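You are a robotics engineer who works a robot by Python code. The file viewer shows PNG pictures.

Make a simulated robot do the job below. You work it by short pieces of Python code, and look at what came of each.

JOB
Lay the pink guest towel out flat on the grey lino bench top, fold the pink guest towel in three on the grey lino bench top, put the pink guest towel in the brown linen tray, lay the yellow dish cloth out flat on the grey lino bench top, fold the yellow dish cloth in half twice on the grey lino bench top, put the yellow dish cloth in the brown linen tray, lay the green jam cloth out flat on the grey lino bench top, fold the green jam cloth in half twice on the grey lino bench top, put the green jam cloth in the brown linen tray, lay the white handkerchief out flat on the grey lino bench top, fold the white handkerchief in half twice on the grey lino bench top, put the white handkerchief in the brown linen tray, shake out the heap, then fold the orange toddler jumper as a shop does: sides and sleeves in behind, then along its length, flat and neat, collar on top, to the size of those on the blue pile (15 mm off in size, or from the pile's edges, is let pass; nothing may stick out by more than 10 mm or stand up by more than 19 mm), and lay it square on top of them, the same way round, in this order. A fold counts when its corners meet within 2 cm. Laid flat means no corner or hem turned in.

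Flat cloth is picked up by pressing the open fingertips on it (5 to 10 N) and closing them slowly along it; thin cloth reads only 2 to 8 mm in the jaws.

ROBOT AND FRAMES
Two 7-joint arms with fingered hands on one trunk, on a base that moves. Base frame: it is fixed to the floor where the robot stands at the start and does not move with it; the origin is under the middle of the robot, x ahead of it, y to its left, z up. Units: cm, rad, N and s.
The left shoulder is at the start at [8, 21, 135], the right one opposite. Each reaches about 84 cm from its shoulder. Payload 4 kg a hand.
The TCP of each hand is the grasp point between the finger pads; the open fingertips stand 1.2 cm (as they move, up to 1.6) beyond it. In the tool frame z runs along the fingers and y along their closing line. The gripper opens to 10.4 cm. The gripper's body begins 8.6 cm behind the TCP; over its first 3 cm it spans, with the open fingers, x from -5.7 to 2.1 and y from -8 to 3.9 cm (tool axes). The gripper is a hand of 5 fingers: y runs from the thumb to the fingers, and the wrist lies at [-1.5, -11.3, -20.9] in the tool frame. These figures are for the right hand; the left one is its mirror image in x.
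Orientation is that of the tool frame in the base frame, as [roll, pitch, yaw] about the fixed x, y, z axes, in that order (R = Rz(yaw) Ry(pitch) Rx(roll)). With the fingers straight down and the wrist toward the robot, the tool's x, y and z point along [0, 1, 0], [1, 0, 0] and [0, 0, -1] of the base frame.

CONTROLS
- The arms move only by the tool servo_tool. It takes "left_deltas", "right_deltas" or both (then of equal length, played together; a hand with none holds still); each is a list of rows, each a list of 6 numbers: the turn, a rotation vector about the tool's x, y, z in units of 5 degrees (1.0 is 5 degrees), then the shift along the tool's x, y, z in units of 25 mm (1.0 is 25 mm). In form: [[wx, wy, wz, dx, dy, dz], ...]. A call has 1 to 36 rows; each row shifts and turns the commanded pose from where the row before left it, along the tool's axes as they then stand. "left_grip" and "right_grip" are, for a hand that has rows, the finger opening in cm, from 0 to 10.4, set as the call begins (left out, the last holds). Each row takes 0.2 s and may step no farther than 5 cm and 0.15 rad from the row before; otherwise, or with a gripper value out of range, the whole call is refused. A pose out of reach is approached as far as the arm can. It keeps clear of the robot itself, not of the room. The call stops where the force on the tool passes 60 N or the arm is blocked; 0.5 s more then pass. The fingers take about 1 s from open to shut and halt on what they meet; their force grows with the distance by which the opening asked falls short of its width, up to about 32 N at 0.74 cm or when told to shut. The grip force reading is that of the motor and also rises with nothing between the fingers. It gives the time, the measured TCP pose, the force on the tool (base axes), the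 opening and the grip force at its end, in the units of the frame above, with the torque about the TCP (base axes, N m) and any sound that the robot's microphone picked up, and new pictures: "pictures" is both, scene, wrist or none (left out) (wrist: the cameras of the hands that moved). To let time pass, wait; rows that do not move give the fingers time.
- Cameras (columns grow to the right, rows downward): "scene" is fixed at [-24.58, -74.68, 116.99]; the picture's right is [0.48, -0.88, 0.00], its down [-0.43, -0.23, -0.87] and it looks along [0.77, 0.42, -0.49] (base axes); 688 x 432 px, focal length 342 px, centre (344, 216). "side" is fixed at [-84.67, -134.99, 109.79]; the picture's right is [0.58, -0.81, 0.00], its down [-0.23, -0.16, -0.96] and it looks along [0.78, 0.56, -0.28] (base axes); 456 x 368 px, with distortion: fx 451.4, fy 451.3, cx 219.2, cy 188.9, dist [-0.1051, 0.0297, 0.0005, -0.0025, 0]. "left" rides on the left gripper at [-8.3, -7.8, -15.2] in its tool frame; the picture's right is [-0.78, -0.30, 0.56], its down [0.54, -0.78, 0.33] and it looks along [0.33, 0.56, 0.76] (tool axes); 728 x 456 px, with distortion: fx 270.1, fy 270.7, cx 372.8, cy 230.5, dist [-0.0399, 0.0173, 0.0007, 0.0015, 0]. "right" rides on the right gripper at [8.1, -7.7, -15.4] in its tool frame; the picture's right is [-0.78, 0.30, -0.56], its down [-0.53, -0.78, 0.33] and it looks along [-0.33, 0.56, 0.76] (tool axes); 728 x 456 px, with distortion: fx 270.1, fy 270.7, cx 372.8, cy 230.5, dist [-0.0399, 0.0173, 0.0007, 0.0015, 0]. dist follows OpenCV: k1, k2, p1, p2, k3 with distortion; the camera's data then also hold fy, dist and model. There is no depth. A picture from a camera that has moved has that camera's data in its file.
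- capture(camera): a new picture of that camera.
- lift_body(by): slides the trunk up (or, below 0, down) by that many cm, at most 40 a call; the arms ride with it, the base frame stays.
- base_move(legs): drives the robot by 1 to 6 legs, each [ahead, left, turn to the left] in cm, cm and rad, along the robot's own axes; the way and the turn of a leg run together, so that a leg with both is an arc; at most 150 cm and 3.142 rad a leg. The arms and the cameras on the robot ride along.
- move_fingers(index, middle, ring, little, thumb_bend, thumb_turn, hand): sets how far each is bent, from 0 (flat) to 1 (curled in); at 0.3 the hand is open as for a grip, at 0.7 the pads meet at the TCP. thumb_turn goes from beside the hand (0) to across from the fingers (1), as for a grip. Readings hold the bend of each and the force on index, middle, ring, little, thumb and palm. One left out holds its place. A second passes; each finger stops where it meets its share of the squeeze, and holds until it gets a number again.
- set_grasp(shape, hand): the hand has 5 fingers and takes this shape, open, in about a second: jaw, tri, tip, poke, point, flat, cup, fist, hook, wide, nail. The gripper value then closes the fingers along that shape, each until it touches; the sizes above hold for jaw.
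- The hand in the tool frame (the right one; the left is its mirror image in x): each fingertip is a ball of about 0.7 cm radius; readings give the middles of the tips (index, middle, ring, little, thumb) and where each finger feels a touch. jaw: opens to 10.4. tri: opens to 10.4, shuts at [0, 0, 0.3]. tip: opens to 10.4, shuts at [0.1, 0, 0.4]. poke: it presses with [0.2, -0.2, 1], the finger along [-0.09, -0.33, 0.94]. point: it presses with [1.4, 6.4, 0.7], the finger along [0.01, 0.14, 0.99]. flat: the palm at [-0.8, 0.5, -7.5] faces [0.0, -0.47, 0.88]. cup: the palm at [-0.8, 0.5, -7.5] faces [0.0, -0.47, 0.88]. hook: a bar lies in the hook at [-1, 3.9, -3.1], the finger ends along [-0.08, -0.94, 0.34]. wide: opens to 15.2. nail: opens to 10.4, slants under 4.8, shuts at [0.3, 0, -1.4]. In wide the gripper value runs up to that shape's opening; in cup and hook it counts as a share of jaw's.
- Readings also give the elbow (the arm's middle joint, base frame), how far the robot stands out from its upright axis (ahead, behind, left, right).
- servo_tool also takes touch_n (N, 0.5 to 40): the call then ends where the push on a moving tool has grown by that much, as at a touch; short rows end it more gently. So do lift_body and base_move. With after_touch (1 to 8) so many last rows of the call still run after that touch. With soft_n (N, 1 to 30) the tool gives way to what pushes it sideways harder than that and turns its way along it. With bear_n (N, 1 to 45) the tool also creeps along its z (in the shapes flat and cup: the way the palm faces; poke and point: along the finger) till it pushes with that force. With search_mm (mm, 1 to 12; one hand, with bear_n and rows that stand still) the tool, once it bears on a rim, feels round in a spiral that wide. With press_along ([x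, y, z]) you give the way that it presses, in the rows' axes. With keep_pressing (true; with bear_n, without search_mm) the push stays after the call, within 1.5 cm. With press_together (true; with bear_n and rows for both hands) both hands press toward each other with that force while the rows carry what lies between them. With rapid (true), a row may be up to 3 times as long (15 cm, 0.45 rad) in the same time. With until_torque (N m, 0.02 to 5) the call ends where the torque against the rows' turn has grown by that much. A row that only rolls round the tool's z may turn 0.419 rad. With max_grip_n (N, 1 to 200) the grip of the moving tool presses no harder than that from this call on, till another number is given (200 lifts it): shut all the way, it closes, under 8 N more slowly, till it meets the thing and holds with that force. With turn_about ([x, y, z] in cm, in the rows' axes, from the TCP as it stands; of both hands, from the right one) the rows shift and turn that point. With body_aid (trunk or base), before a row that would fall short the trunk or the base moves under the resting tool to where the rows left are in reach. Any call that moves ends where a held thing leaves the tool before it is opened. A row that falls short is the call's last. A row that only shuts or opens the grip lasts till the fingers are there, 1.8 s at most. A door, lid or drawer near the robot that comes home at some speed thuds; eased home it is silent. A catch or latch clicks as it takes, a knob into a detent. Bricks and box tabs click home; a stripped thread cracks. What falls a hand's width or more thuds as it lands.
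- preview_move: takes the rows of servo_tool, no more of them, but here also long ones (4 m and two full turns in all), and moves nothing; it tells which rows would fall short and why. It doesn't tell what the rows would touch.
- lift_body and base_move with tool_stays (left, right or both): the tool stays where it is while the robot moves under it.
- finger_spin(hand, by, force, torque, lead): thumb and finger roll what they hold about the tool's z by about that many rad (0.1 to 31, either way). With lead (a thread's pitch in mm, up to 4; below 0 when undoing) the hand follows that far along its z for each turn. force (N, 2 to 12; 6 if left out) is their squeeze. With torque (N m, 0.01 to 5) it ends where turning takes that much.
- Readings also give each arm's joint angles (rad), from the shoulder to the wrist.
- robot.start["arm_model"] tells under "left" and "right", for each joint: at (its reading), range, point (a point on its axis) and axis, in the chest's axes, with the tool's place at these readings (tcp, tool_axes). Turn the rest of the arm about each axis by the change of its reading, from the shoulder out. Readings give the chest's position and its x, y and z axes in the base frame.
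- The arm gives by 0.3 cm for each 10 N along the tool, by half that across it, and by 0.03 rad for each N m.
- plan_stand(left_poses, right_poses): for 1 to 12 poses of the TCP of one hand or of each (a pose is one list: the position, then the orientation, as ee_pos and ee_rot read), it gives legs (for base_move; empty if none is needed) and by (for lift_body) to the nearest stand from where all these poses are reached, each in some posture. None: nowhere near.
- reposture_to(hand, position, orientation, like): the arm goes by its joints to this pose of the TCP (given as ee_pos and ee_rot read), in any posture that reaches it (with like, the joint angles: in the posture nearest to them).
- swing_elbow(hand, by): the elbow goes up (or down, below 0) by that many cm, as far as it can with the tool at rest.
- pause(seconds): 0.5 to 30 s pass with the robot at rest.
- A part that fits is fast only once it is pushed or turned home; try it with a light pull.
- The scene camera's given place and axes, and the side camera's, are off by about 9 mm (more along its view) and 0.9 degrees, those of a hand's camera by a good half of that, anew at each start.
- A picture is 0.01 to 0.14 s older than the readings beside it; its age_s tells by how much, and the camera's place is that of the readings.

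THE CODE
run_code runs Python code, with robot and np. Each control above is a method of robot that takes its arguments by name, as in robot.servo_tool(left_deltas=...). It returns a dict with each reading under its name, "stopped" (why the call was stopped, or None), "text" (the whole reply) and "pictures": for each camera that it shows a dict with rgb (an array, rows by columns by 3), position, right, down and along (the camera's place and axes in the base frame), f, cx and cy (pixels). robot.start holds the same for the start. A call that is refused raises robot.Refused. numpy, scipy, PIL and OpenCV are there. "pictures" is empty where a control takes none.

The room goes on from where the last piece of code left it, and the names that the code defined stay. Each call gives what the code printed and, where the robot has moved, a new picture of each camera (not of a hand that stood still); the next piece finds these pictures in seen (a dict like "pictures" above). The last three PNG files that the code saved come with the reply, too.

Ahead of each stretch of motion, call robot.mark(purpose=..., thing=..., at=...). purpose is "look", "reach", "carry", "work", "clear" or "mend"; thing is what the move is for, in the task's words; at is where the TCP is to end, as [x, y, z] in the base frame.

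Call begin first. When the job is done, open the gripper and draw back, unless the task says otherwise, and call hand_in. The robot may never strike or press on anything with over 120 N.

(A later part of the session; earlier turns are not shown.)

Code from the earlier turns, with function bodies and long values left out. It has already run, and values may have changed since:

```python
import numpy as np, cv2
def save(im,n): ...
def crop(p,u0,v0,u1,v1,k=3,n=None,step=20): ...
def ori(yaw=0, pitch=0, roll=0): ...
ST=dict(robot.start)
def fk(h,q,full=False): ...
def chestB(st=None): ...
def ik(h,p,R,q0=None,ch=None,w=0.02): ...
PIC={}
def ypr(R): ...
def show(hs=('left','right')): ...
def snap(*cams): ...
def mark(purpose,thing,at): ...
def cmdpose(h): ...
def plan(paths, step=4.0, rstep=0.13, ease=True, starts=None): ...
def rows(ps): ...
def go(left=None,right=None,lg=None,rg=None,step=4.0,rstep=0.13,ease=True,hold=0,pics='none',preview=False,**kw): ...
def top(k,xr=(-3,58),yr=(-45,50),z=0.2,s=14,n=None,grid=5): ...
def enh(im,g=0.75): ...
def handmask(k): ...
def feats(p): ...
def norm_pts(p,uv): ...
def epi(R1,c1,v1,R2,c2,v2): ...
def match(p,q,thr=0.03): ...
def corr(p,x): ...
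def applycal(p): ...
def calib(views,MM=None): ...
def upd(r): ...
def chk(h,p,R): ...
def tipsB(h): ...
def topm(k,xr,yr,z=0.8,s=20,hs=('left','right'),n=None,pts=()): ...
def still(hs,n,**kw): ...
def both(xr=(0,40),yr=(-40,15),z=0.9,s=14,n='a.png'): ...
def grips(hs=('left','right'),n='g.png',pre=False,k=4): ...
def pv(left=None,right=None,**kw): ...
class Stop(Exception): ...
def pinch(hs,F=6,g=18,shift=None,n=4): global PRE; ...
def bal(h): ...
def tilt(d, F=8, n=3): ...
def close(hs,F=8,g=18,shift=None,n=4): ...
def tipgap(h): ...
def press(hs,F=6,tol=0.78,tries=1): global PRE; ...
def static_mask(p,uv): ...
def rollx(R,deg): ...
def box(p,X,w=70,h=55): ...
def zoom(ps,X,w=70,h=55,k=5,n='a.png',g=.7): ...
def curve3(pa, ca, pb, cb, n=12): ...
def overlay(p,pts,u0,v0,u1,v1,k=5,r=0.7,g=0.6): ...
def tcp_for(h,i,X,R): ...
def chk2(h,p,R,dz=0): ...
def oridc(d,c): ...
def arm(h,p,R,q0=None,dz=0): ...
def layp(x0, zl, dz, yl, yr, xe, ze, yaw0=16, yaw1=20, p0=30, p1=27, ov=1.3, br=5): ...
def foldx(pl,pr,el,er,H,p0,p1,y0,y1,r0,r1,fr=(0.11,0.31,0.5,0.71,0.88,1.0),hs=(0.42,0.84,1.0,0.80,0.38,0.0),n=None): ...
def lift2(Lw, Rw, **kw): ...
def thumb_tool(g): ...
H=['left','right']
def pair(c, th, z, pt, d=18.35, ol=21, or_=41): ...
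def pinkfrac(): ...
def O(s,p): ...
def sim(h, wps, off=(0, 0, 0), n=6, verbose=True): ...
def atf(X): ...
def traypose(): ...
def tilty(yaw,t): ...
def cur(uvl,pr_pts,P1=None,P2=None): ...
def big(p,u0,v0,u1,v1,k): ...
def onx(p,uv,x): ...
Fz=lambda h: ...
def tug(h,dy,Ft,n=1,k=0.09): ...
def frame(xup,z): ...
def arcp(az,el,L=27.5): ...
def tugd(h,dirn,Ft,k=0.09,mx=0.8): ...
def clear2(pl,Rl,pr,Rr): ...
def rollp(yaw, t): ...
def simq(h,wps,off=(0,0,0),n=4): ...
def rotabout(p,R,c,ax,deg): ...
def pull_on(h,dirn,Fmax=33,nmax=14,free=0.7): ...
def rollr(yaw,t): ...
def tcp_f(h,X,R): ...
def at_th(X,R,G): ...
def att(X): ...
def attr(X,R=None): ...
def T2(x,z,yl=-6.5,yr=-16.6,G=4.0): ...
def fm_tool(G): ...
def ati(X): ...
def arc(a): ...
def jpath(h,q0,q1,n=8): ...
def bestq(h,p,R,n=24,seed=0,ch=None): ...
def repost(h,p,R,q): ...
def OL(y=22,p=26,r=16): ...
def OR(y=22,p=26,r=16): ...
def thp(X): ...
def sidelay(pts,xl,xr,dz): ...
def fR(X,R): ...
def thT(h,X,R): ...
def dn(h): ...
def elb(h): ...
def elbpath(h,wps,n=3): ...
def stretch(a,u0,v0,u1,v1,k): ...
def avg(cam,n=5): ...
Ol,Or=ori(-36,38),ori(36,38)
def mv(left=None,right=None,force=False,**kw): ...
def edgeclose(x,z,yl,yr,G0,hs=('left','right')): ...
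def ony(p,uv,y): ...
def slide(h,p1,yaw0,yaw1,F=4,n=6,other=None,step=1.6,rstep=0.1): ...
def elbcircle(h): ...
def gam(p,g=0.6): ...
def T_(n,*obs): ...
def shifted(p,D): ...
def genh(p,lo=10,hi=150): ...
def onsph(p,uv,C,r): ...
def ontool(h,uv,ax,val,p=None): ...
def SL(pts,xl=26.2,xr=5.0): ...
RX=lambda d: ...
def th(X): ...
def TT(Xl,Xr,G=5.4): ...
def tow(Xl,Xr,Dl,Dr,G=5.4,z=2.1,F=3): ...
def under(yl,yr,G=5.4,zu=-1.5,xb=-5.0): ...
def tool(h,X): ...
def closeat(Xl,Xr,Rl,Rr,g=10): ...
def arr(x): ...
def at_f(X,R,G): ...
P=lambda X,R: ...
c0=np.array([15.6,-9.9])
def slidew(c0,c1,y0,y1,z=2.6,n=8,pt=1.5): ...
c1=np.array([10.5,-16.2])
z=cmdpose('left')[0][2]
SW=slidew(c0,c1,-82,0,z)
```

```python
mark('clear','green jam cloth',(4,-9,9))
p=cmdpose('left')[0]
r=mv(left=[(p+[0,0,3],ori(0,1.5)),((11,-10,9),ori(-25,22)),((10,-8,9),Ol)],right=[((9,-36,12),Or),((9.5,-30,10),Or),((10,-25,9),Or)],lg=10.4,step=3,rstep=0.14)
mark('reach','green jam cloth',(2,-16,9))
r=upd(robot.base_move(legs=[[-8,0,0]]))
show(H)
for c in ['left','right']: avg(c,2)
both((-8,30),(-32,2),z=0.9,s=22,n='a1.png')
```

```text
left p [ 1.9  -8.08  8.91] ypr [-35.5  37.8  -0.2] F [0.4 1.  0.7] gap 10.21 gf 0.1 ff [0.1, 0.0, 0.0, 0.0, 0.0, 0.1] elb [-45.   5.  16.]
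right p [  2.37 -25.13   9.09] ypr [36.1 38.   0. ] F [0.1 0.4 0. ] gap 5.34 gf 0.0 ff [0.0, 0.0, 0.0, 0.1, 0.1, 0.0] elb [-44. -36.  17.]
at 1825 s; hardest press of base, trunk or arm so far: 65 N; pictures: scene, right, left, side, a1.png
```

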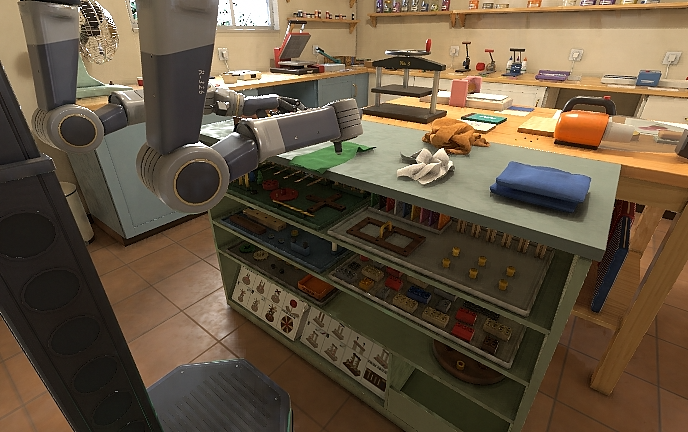

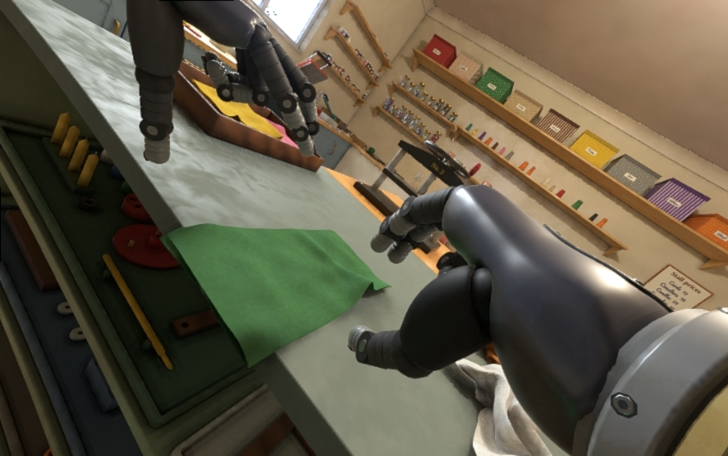

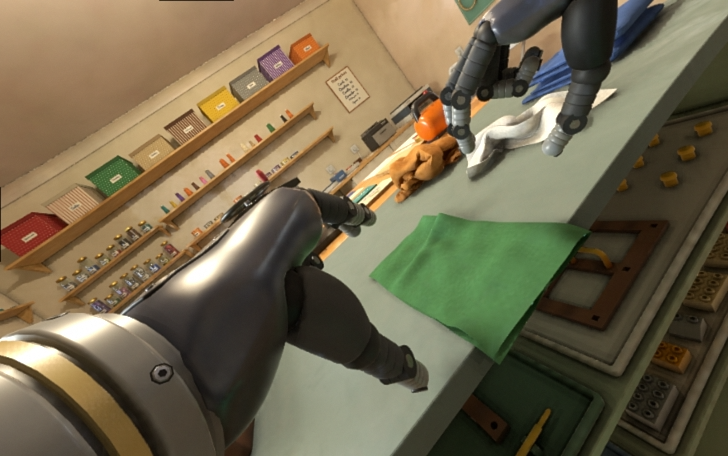

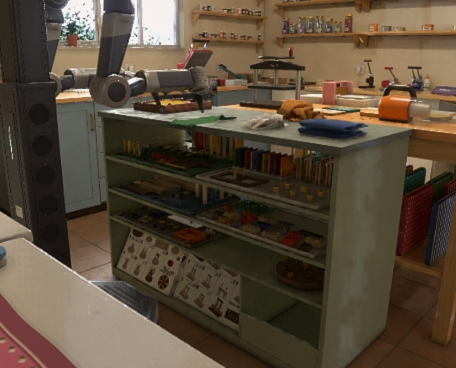

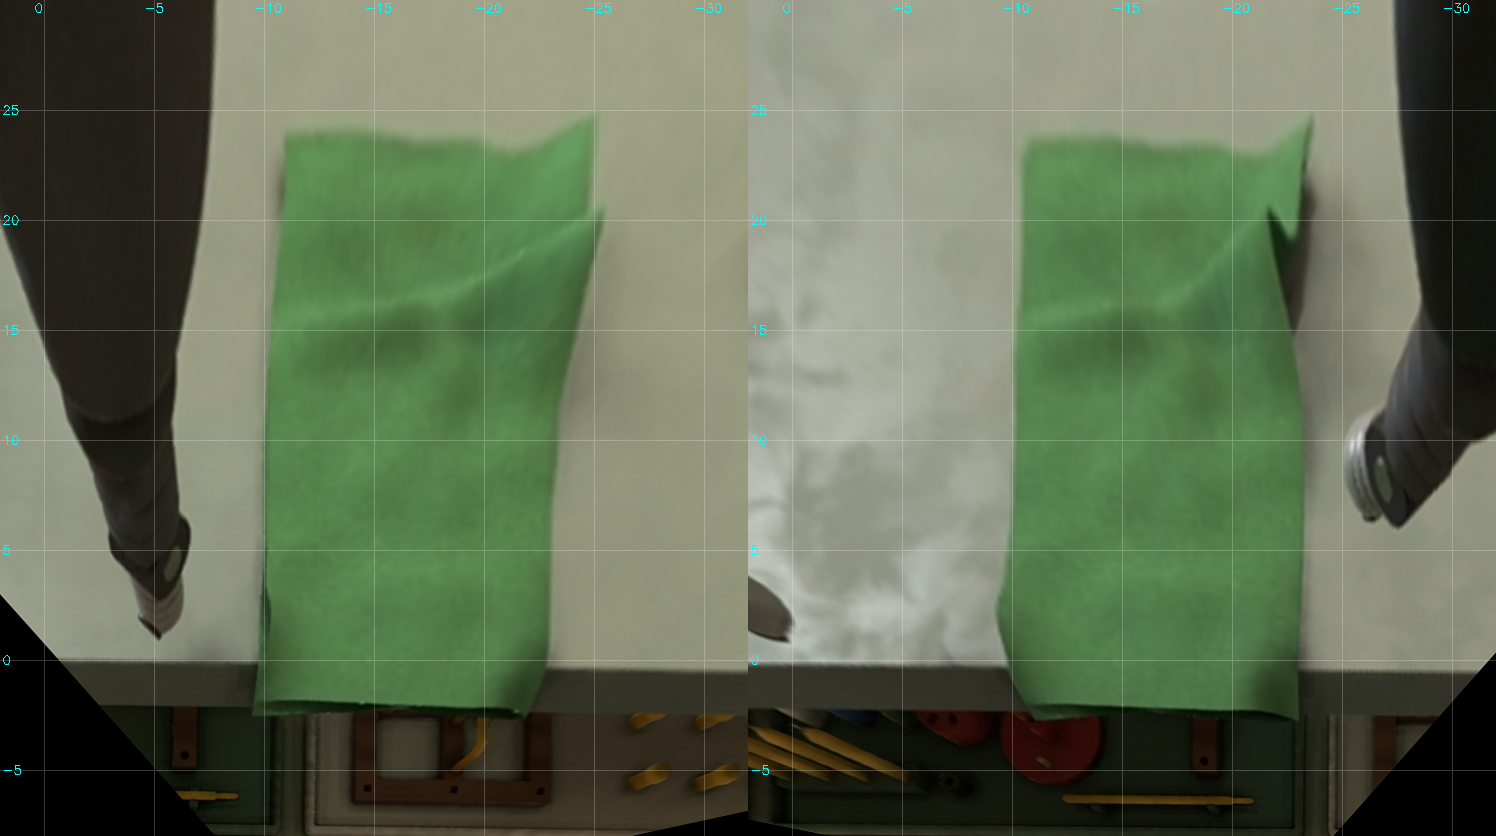

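```python
L,R_=PIC['left'],PIC['right']
T_('apex',(L,(439,214)),(R_,(371,282))); T_('far',(L,(423,215)),(R_,(391,287)))
G=5.4
mark('work','green jam cloth',(20,-19,4))
a0,b0=TT((8,-11.8,5),(19.8,-21.6,6.0)); a1,b1=TT((8,-11.8,2.35),(20.3,-21.6,2.35))
r=mv(left=[a0,a1],right=[b0,b1],lg=G,rg=G,step=2.5,force=True)
still(H,3,bear_n=3,press_along=dn('left'))
pl,pr=cmdpose('left')[0],cmdpose('right')[0]
r=mv(left=[(pl,Ol)],right=[(pr+[0.8,0.3,0],Or)],step=0.5,bear_n=3,press_along=dn('left'),force=True)
show(H)
for c in ['left','right']: avg(c,2)
both((-8,30),(-32,2),z=0.9,s=22,n='a1.png')
```

```text
apex [ 15.2 -22.4   3. ] [0.01, 0.01]
far [ 22.4 -23.9   1.7] [0.07, 0.07]
left p [ 10.08 -13.26   4.34] ypr [-35.8  38.4  -0.4] F [-0.8  0.9  4.7] gap 5.27 gf 0.1 ff [0.0, 0.1, 0.0, 0.0, 0.0, 0.0] elb [-37.   5.  16.]
right p [ 23.06 -19.73   4.28] ypr [36.  38.   0.1] F [-1.4  0.3  2.1] gap 5.33 gf 0.1 ff [0.0, 0.0, 0.0, 0.0, 0.1, 0.1] elb [-22. -39.  23.]
at 1830 s; hardest press of base, trunk or arm so far: 65 N; pictures: scene, right, left, side, a1.png
```

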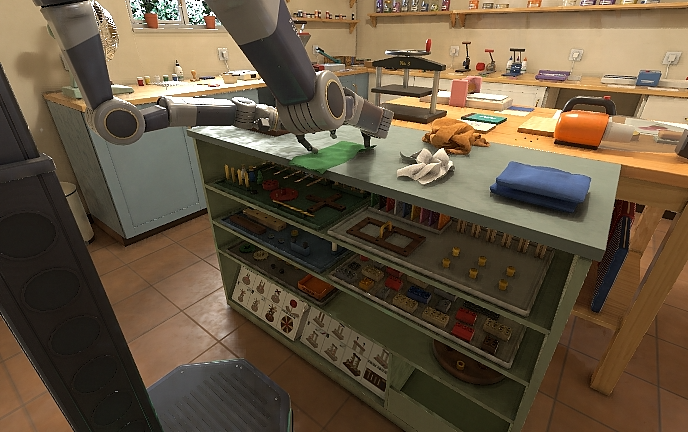

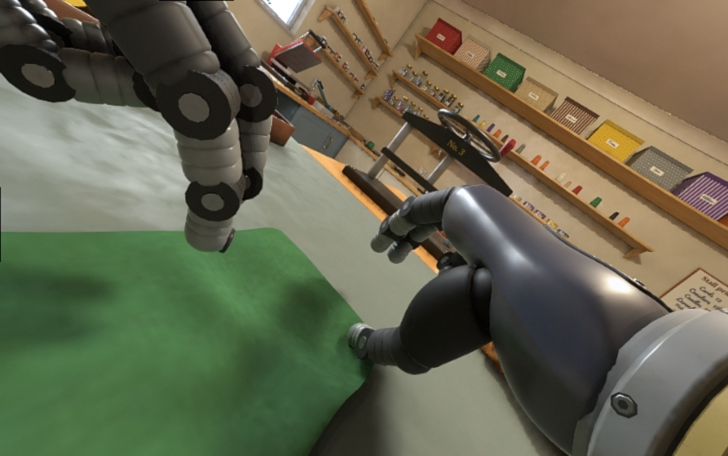

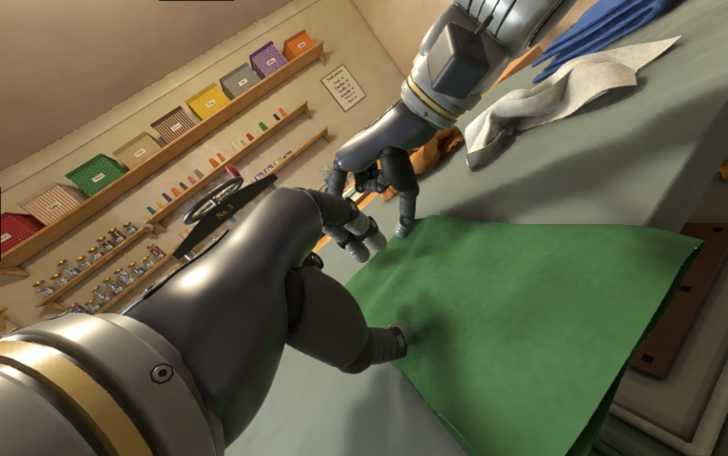

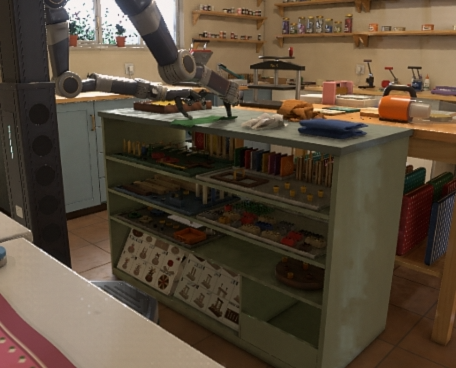

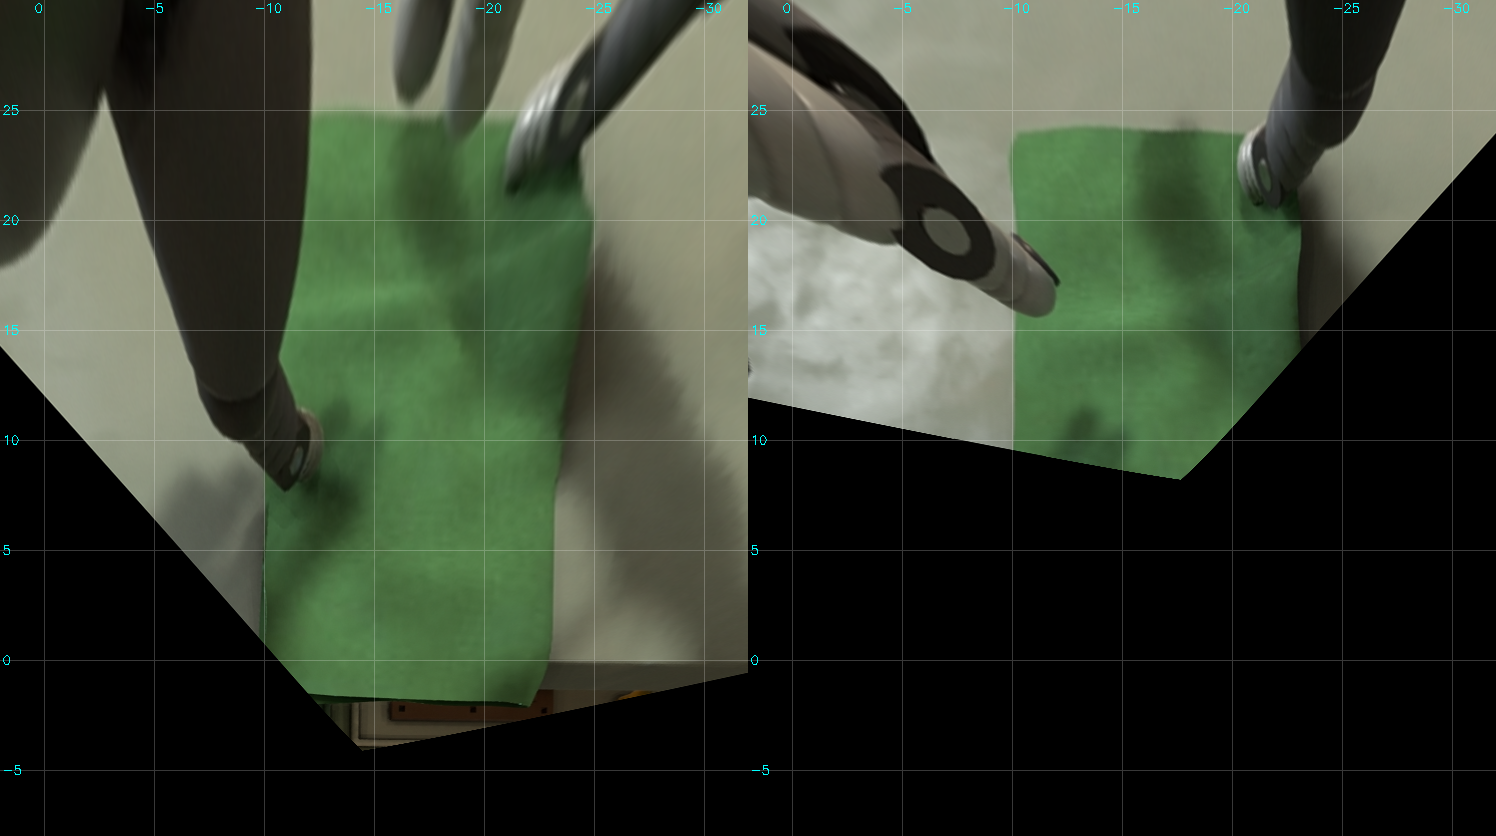

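```python
pr=cmdpose('right')[0]
b0=(at_th((19.5,-21.6,4.4),Or,G),Or); b1=(at_th((16.3,-22.0,4.0),Or,G),Or); b2=(at_th((16.2,-22.0,2.3),Or,G),Or)
r=mv(right=[b0,b1,b2],step=1.6,force=True)
pl,pr=cmdpose('left')[0],cmdpose('right')[0]
r=mv(left=[(pl+[-0.6,0,0],Ol)],right=[(pr+[-0.6,0,0],Or)],step=0.3,bear_n=4,press_along=dn('left'),force=True)
mark('reach','green jam cloth',(0.5,-16.4,0.5))
yl,yr=-11.4,-21.4
pl,pr=cmdpose('left')[0],cmdpose('right')[0]
S=[T2(-3.5,4.0,yl,yr,G),T2(-5.7,1.5,yl,yr,G),T2(-4.8,-1.4,yl,yr,G),T2(-1.3,-1.4,yl,yr,G)]
r=mv(left=[(pl+[0,0,2.0],Ol)]+[s[0] for s in S],right=[(pr+[0,0,2.0],Or)]+[s[1] for s in S],step=2.0,force=True)
show(H)
for c in ['left','right']: avg(c,2)
both((-8,30),(-32,2),z=0.9,s=22,n='a1.png')
```

```text
left p [  0.63 -12.7    0.68] ypr [-36.2  38.    0.4] F [ 1.7  0.4 -0.1] gap 5.41 gf 0.0 ff [0.1, 0.1, 0.0, 0.1, 0.0, 0.0] elb [-46.   5.  17.]
right p [  0.79 -19.73   0.7 ] ypr [36.  38.  -0.1] F [ 0.1  0.8 -0.3] gap 5.4 gf 0.0 ff [0.0, 0.0, 0.0, 0.0, 0.0, 0.1] elb [-46. -36.  17.]
at 1838 s; hardest press of base, trunk or arm so far: 65 N; pictures: scene, right, left, side, a1.png
```

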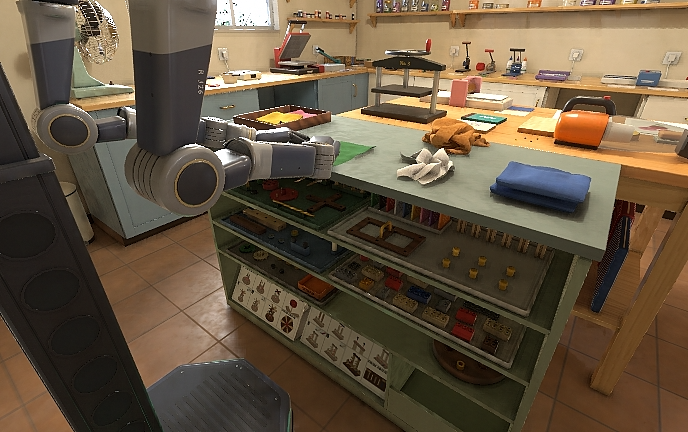

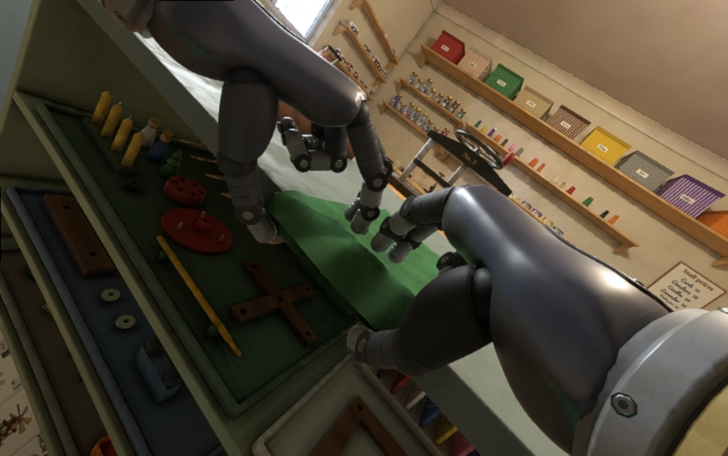

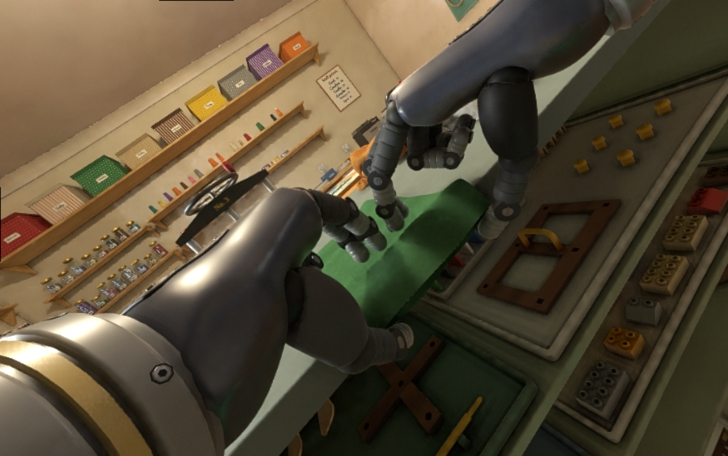

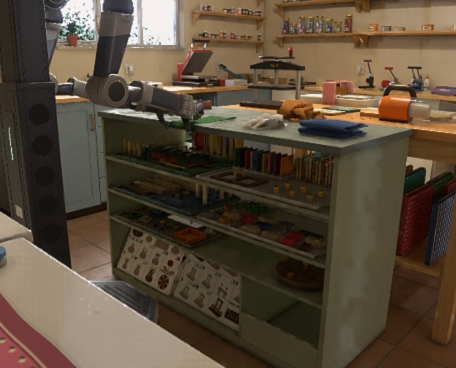

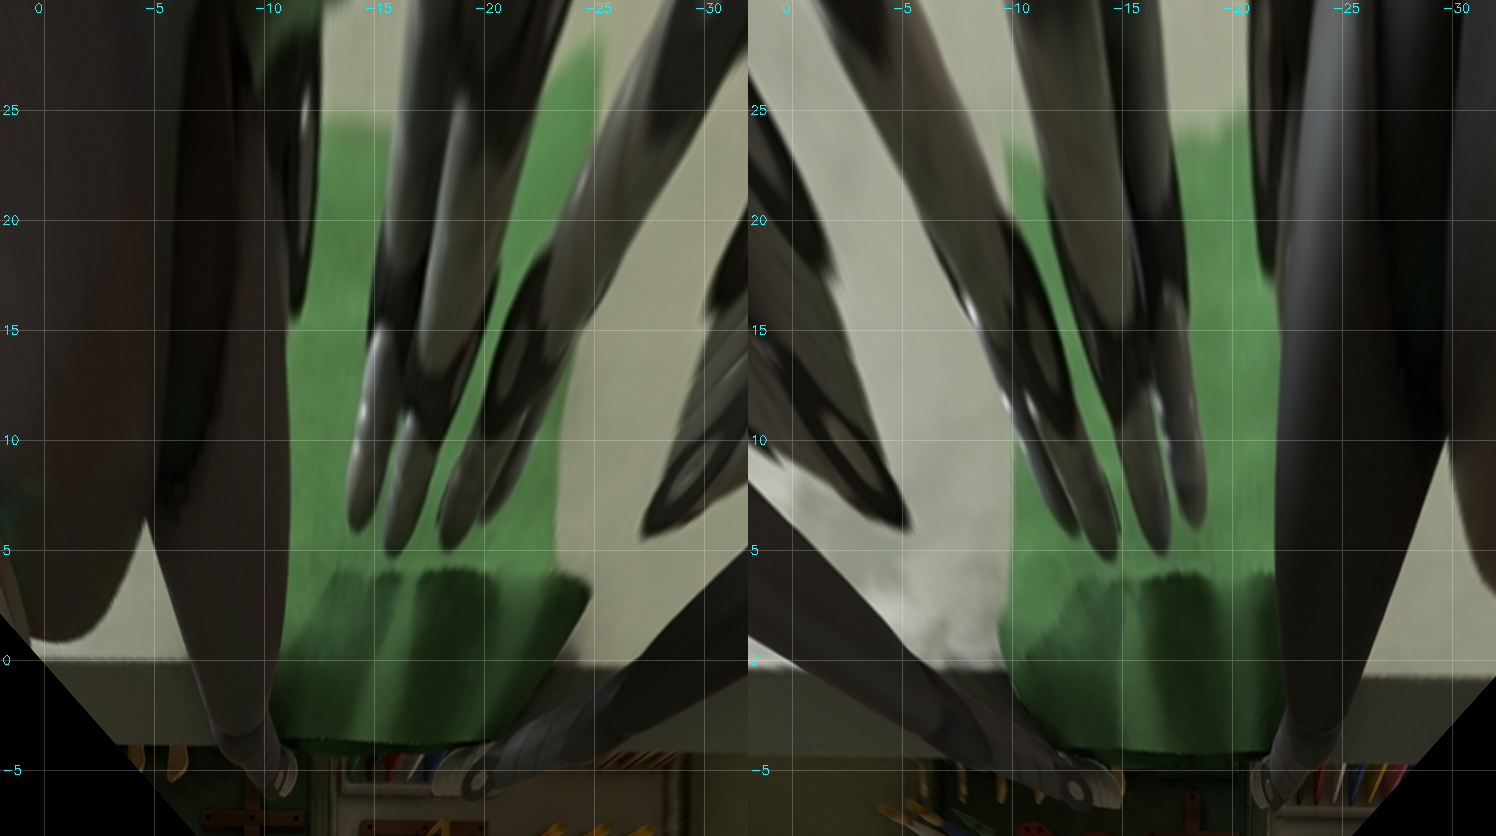

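```python
L,R_=PIC['left'],PIC['right']
save(np.hstack([arr(crop(gam(L,0.6),330,160,550,380,4)),arr(crop(gam(R_,0.6),210,160,430,380,4))]),'a1.png')
print(tipsB('left').round(1),tipsB('right').round(1))
```

```text
[[  2.5 -15.1   2.5]
 [  3.5 -13.7   2.4]
 [ -1.1  -8.4   4.7]
 [ -0.7  -7.2   5. ]
 [ -1.5 -11.1  -1.7]] [[  2.6 -17.3   2.4]
 [  3.7 -18.7   2.5]
 [ -0.9 -24.    4.6]
 [ -0.7 -25.3   5.1]
 [ -1.3 -21.3  -1.7]]
at 1838 s; hardest press of base, trunk or arm so far: 65 N; pictures: a1.png
```

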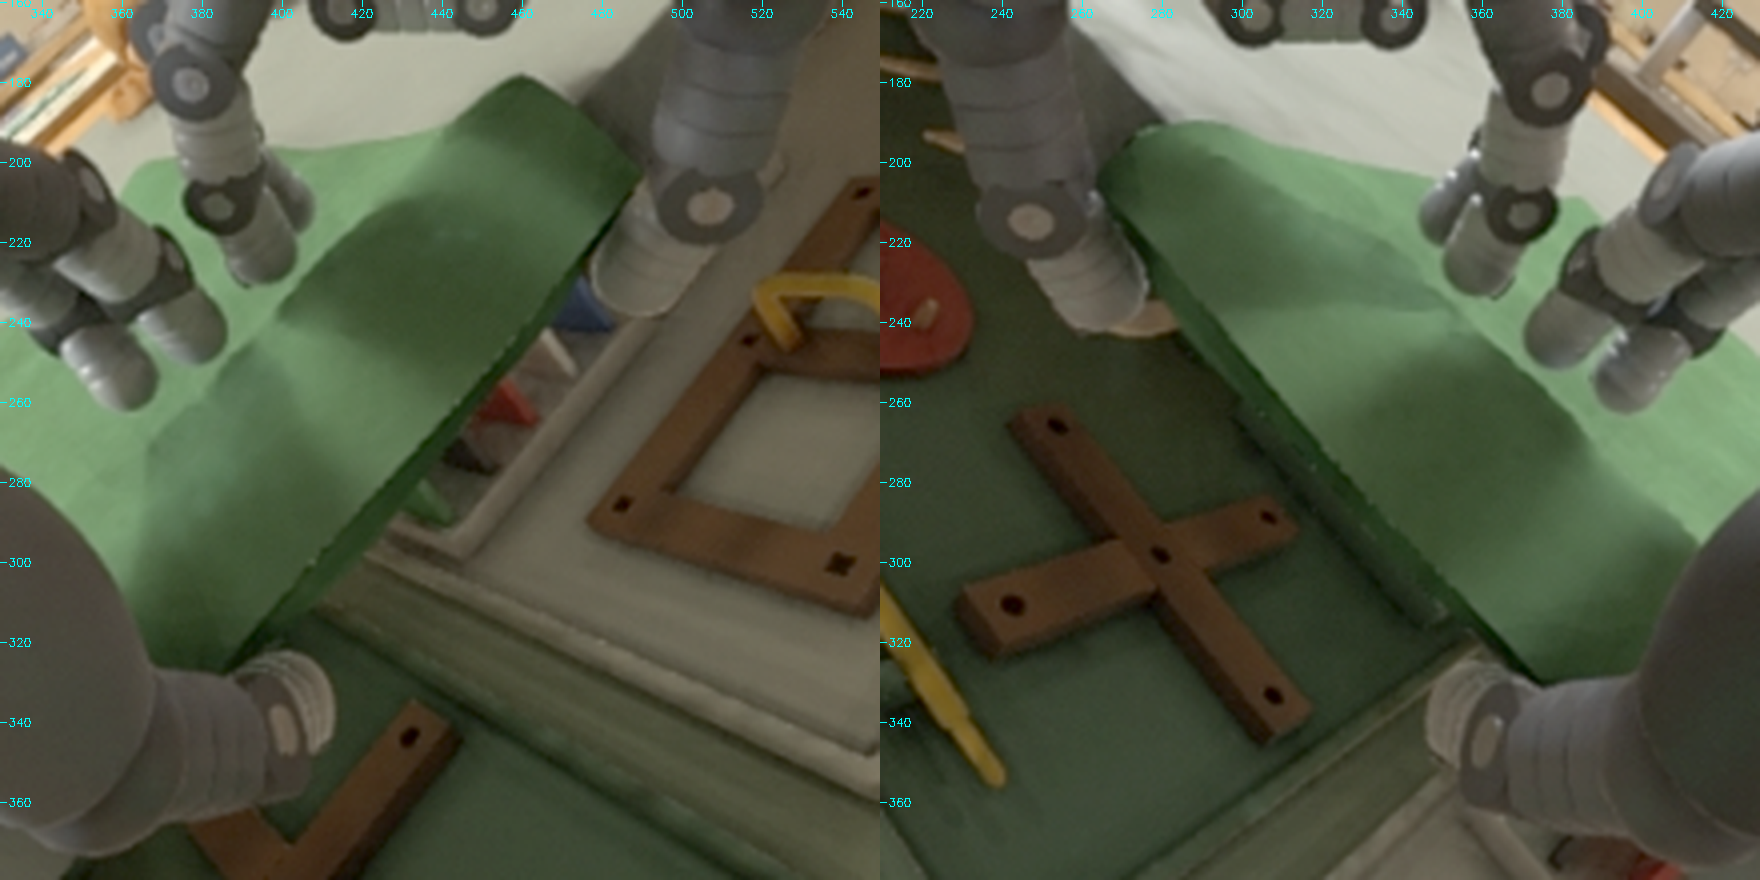

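```python
T_('speck',(L,(407.5,300)),(R_,(305,262)))
S=[T2(-2.3,-1.2,yl,yr,G),T2(-2.6,-0.2,yl,yr,G),T2(-2.3,0.8,yl,yr,G)]
r=mv(left=[s[0] for s in S],right=[s[1] for s in S],step=0.6,force=True)
for c in ['left','right']: avg(c,2)
L,R_=PIC['left'],PIC['right']
save(np.hstack([arr(crop(gam(L,0.6),330,160,550,380,4)),arr(crop(gam(R_,0.6),210,160,430,380,4))]),'a1.png')
print(tipsB('left')[4].round(1),tipsB('right')[4].round(1))
```

```text
speck [  2.1 -13.8  -2.8] [0.27, 0.27]
[ -2.4 -11.4   1. ] [ -2.6 -21.6   1. ]
at 1839 s; hardest press of base, trunk or arm so far: 65 N; pictures: scene, right, left, side, a1.png
```

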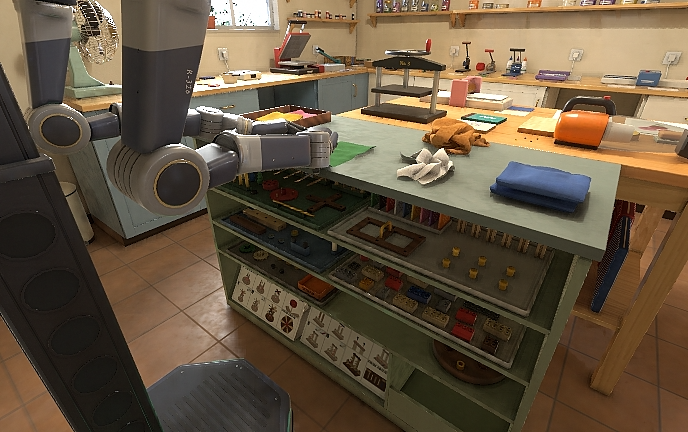

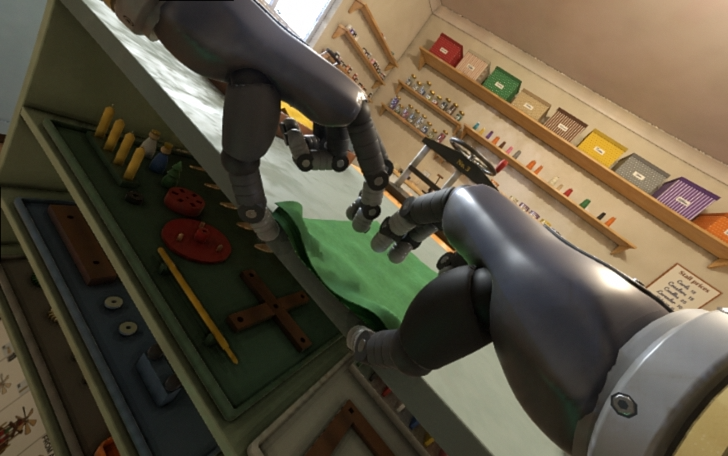

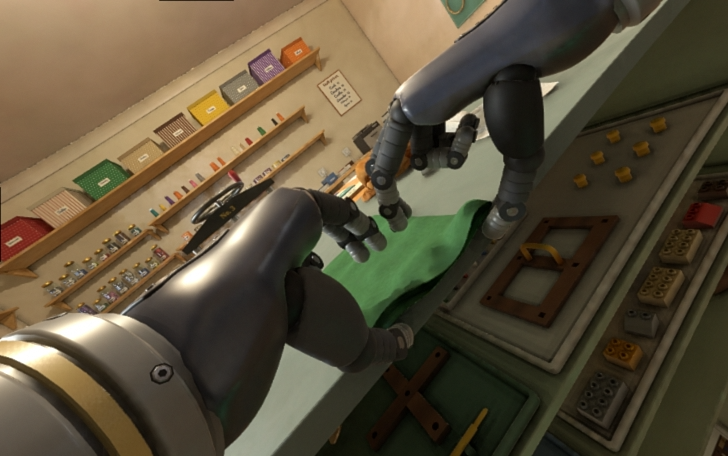

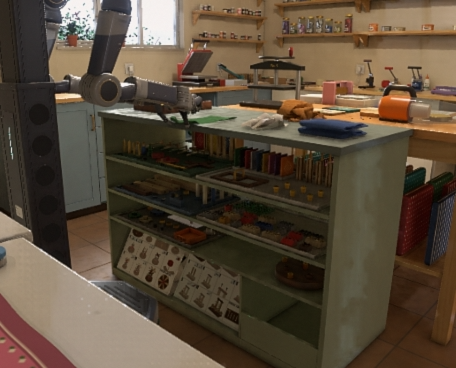

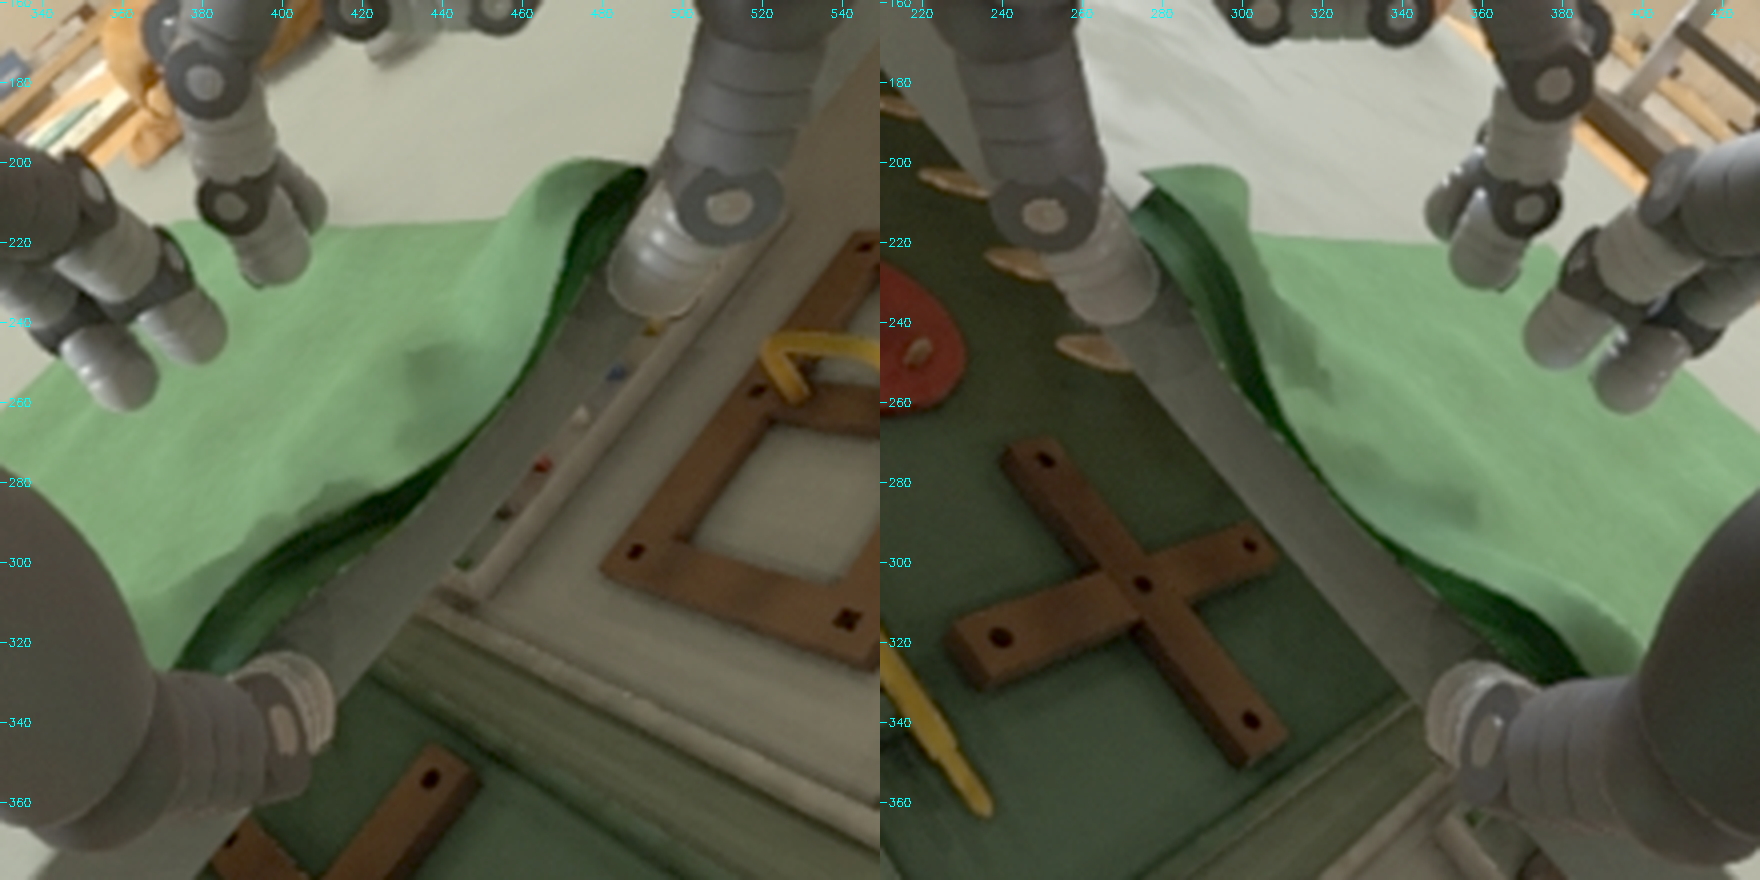

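```python
S=[T2(-1.2,1.2,yl,yr,G)]
r=mv(left=[s[0] for s in S],right=[s[1] for s in S],step=0.5,force=True)
for c in ['left','right']: avg(c,2)
L,R_=PIC['left'],PIC['right']
save(np.hstack([arr(crop(gam(L,0.6),330,160,550,380,4)),arr(crop(gam(R_,0.6),210,160,430,380,4))]),'a1.png')
print(tipsB('left')[4].round(1),tipsB('right')[4].round(1)); show(H)
```

```text
[ -1.  -11.3   1.2] [ -1.2 -21.3   1.1]
left p [  1.05 -12.83   3.61] ypr [-36.   38.1   0.1] F [-0.  -0.6  0.2] gap 5.41 gf 0.1 ff [0.0, 0.0, 0.0, 0.0, 0.1, 0.0] elb [-46.   5.  16.]
right p [  0.91 -19.74   3.47] ypr [35.9 38.  -0.2] F [-0.2 -0.4  0.4] gap 5.4 gf 0.2 ff [0.0, 0.0, 0.0, 0.0, 0.1, 0.0] elb [-46. -36.  17.]
at 1841 s; hardest press of base, trunk or arm so far: 65 N; pictures: scene, right, left, side, a1.png
```

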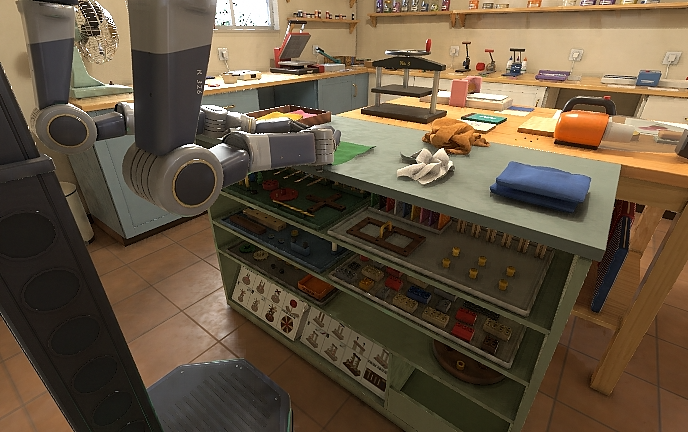

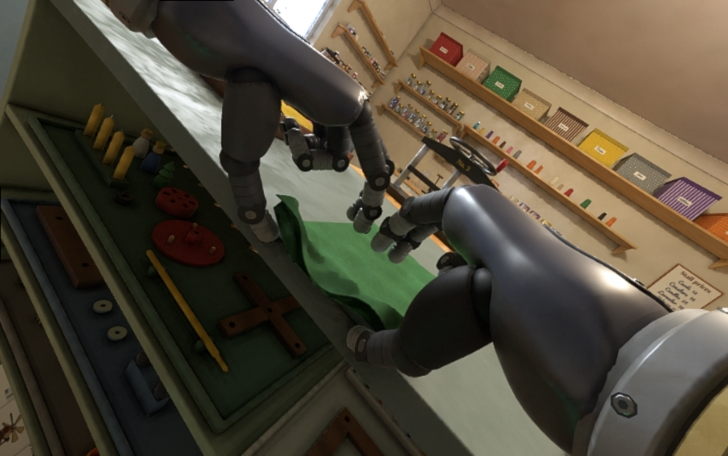

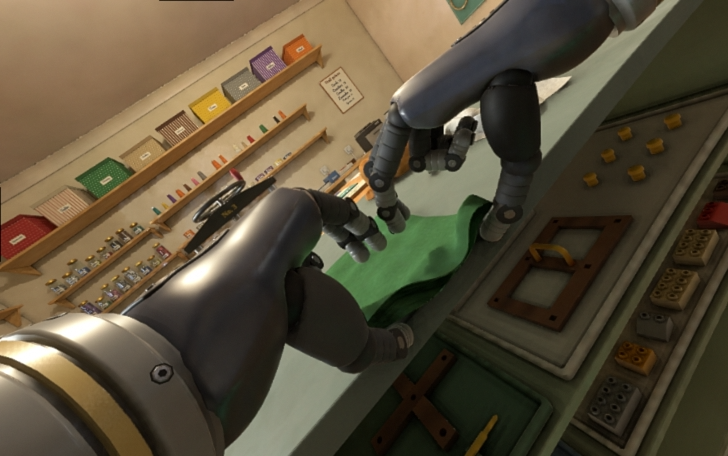

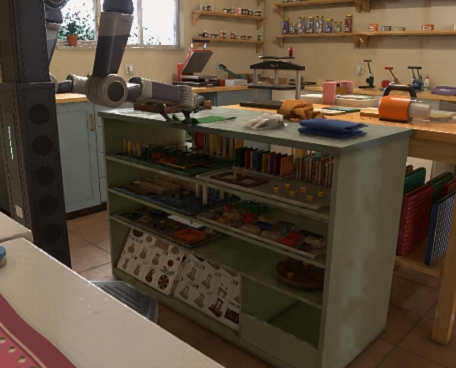

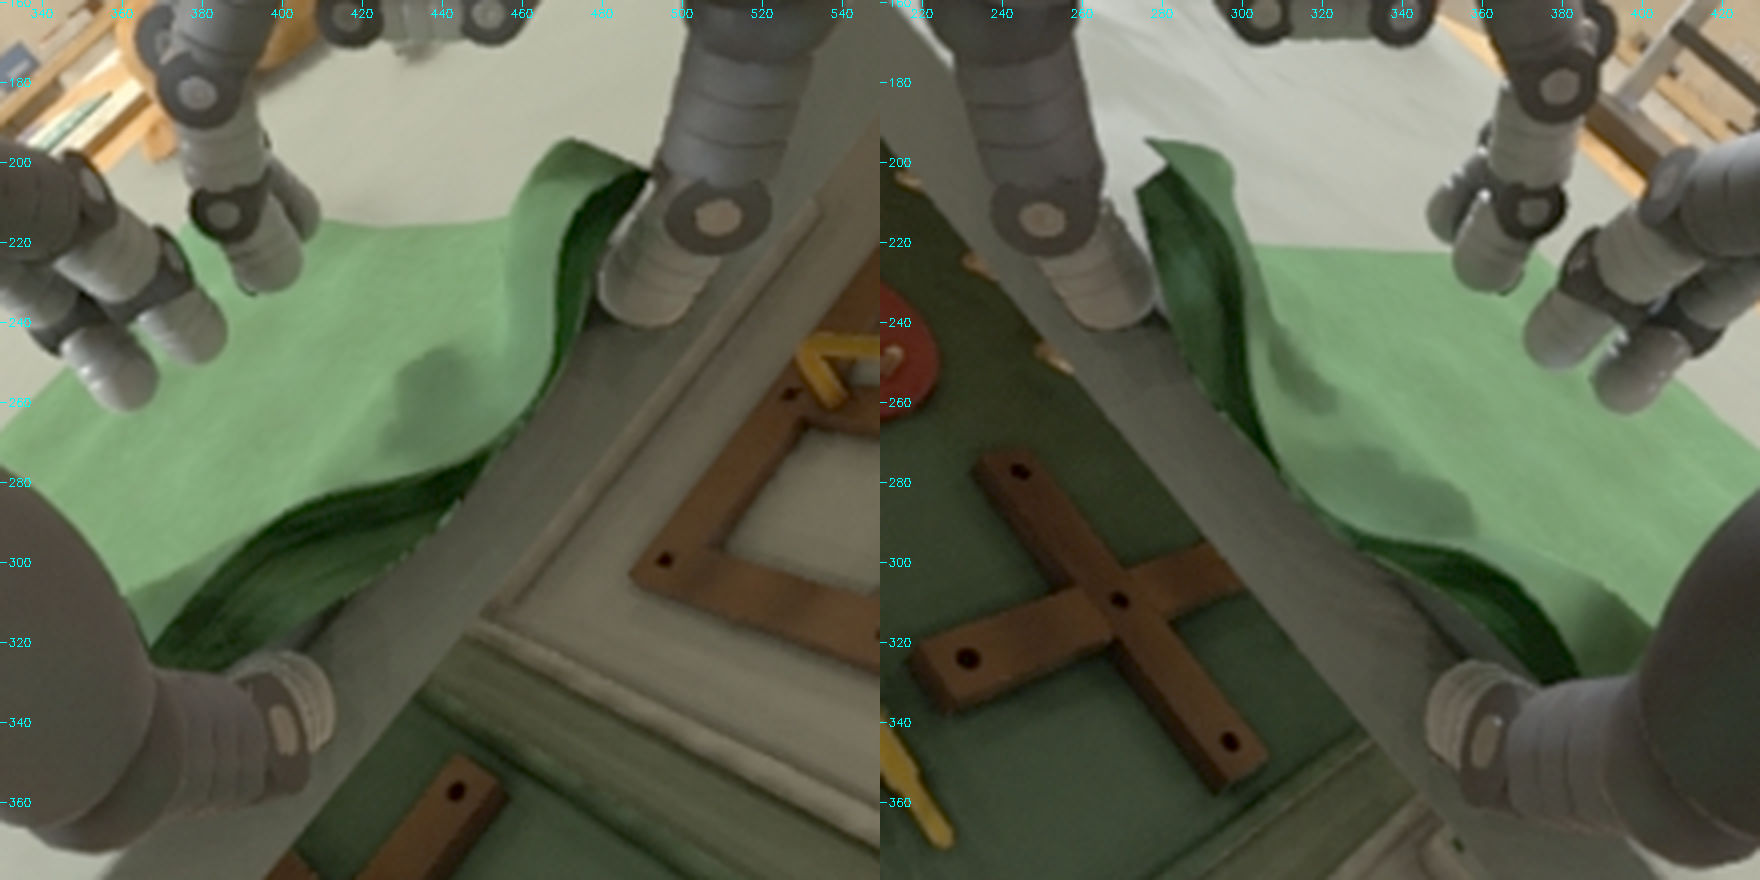

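```python
mark('mend','green jam cloth',(-4,-16.4,2))
Ol5,Or5=ori(-36,54),ori(36,54)
def T5(x,z,yl,yr,G=5.4,p=54): 
    a,b=ori(-36,p),ori(36,p); return (at_th([x,yl,z],a,G),a),(at_th([x,yr,z],b,G),b)
S=[T5(-3.0,0.6,yl,yr,G,42),T5(-5.5,-0.8,yl,yr,G,52)]
print(pv([s[0] for s in S]+[T5(-5,-3.2,yl,yr)[0],T5(-1.2,-3.2,yl,yr)[0]],[s[1] for s in S]+[T5(-5,-3.2,yl,yr)[1],T5(-1.2,-3.2,yl,yr)[1]]))
for i,h in enumerate(H): print(elbpath(h,[s[i] for s in S]+[T5(-5,-3.2,yl,yr)[i]]).round(0)[::2])
```

```text
True
[[  2.  21. -30.]
 [  1.  21. -29.]
 [ -1.  21. -29.]
 [ -1.  20. -29.]
 [  0.  20. -29.]]
[[  2. -19. -30.]
 [  1. -18. -29.]
 [ -1. -16. -28.]
 [ -1. -15. -28.]
 [  1. -16. -29.]]
at 1841 s; hardest press of base, trunk or arm so far: 65 N; pictures: scene, side
```

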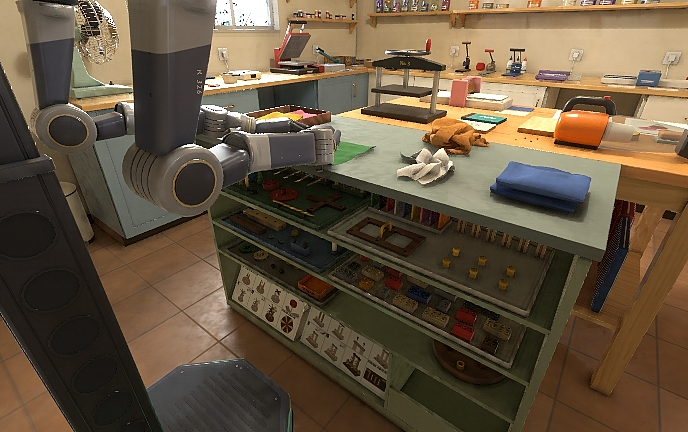

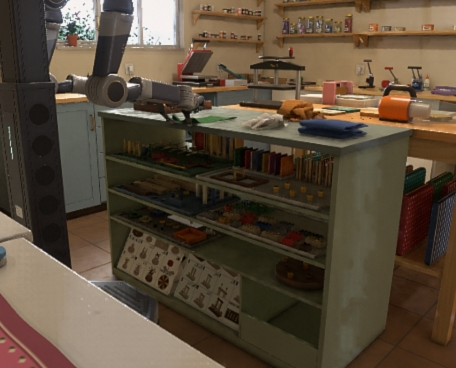

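```python
r=upd(robot.base_move(legs=[[-4,0,0]]))
S=[T5(-5.2,-0.6,yl,yr,G,54)]
r=mv(left=[s[0] for s in S],right=[s[1] for s in S],step=1.5,force=True)
show(H)
for c in ['left','right','scene','side']: avg(c,2)
L,R_=PIC['left'],PIC['right']
save(np.hstack([arr(crop(gam(L,0.6),330,160,550,380,4)),arr(crop(gam(R_,0.6),210,160,430,380,4))]),'a1.png')
```

```text
left p [ -3.74 -12.44   2.52] ypr [-36.   53.8   0.1] F [-0.8  0.5  0. ] gap 5.41 gf 0.0 ff [0.0, 0.0, 0.0, 0.0, 0.1, 0.0] elb [-50.   5.  17.]
right p [ -3.95 -20.2    2.23] ypr [36.  54.1 -0.2] F [-0.5 -0.3 -0.6] gap 5.4 gf 0.0 ff [0.0, 0.1, 0.1, 0.1, 0.1, 0.1] elb [-50. -35.  17.]
at 1843 s; hardest press of base, trunk or arm so far: 65 N; pictures: scene, right, left, side, a1.png
```

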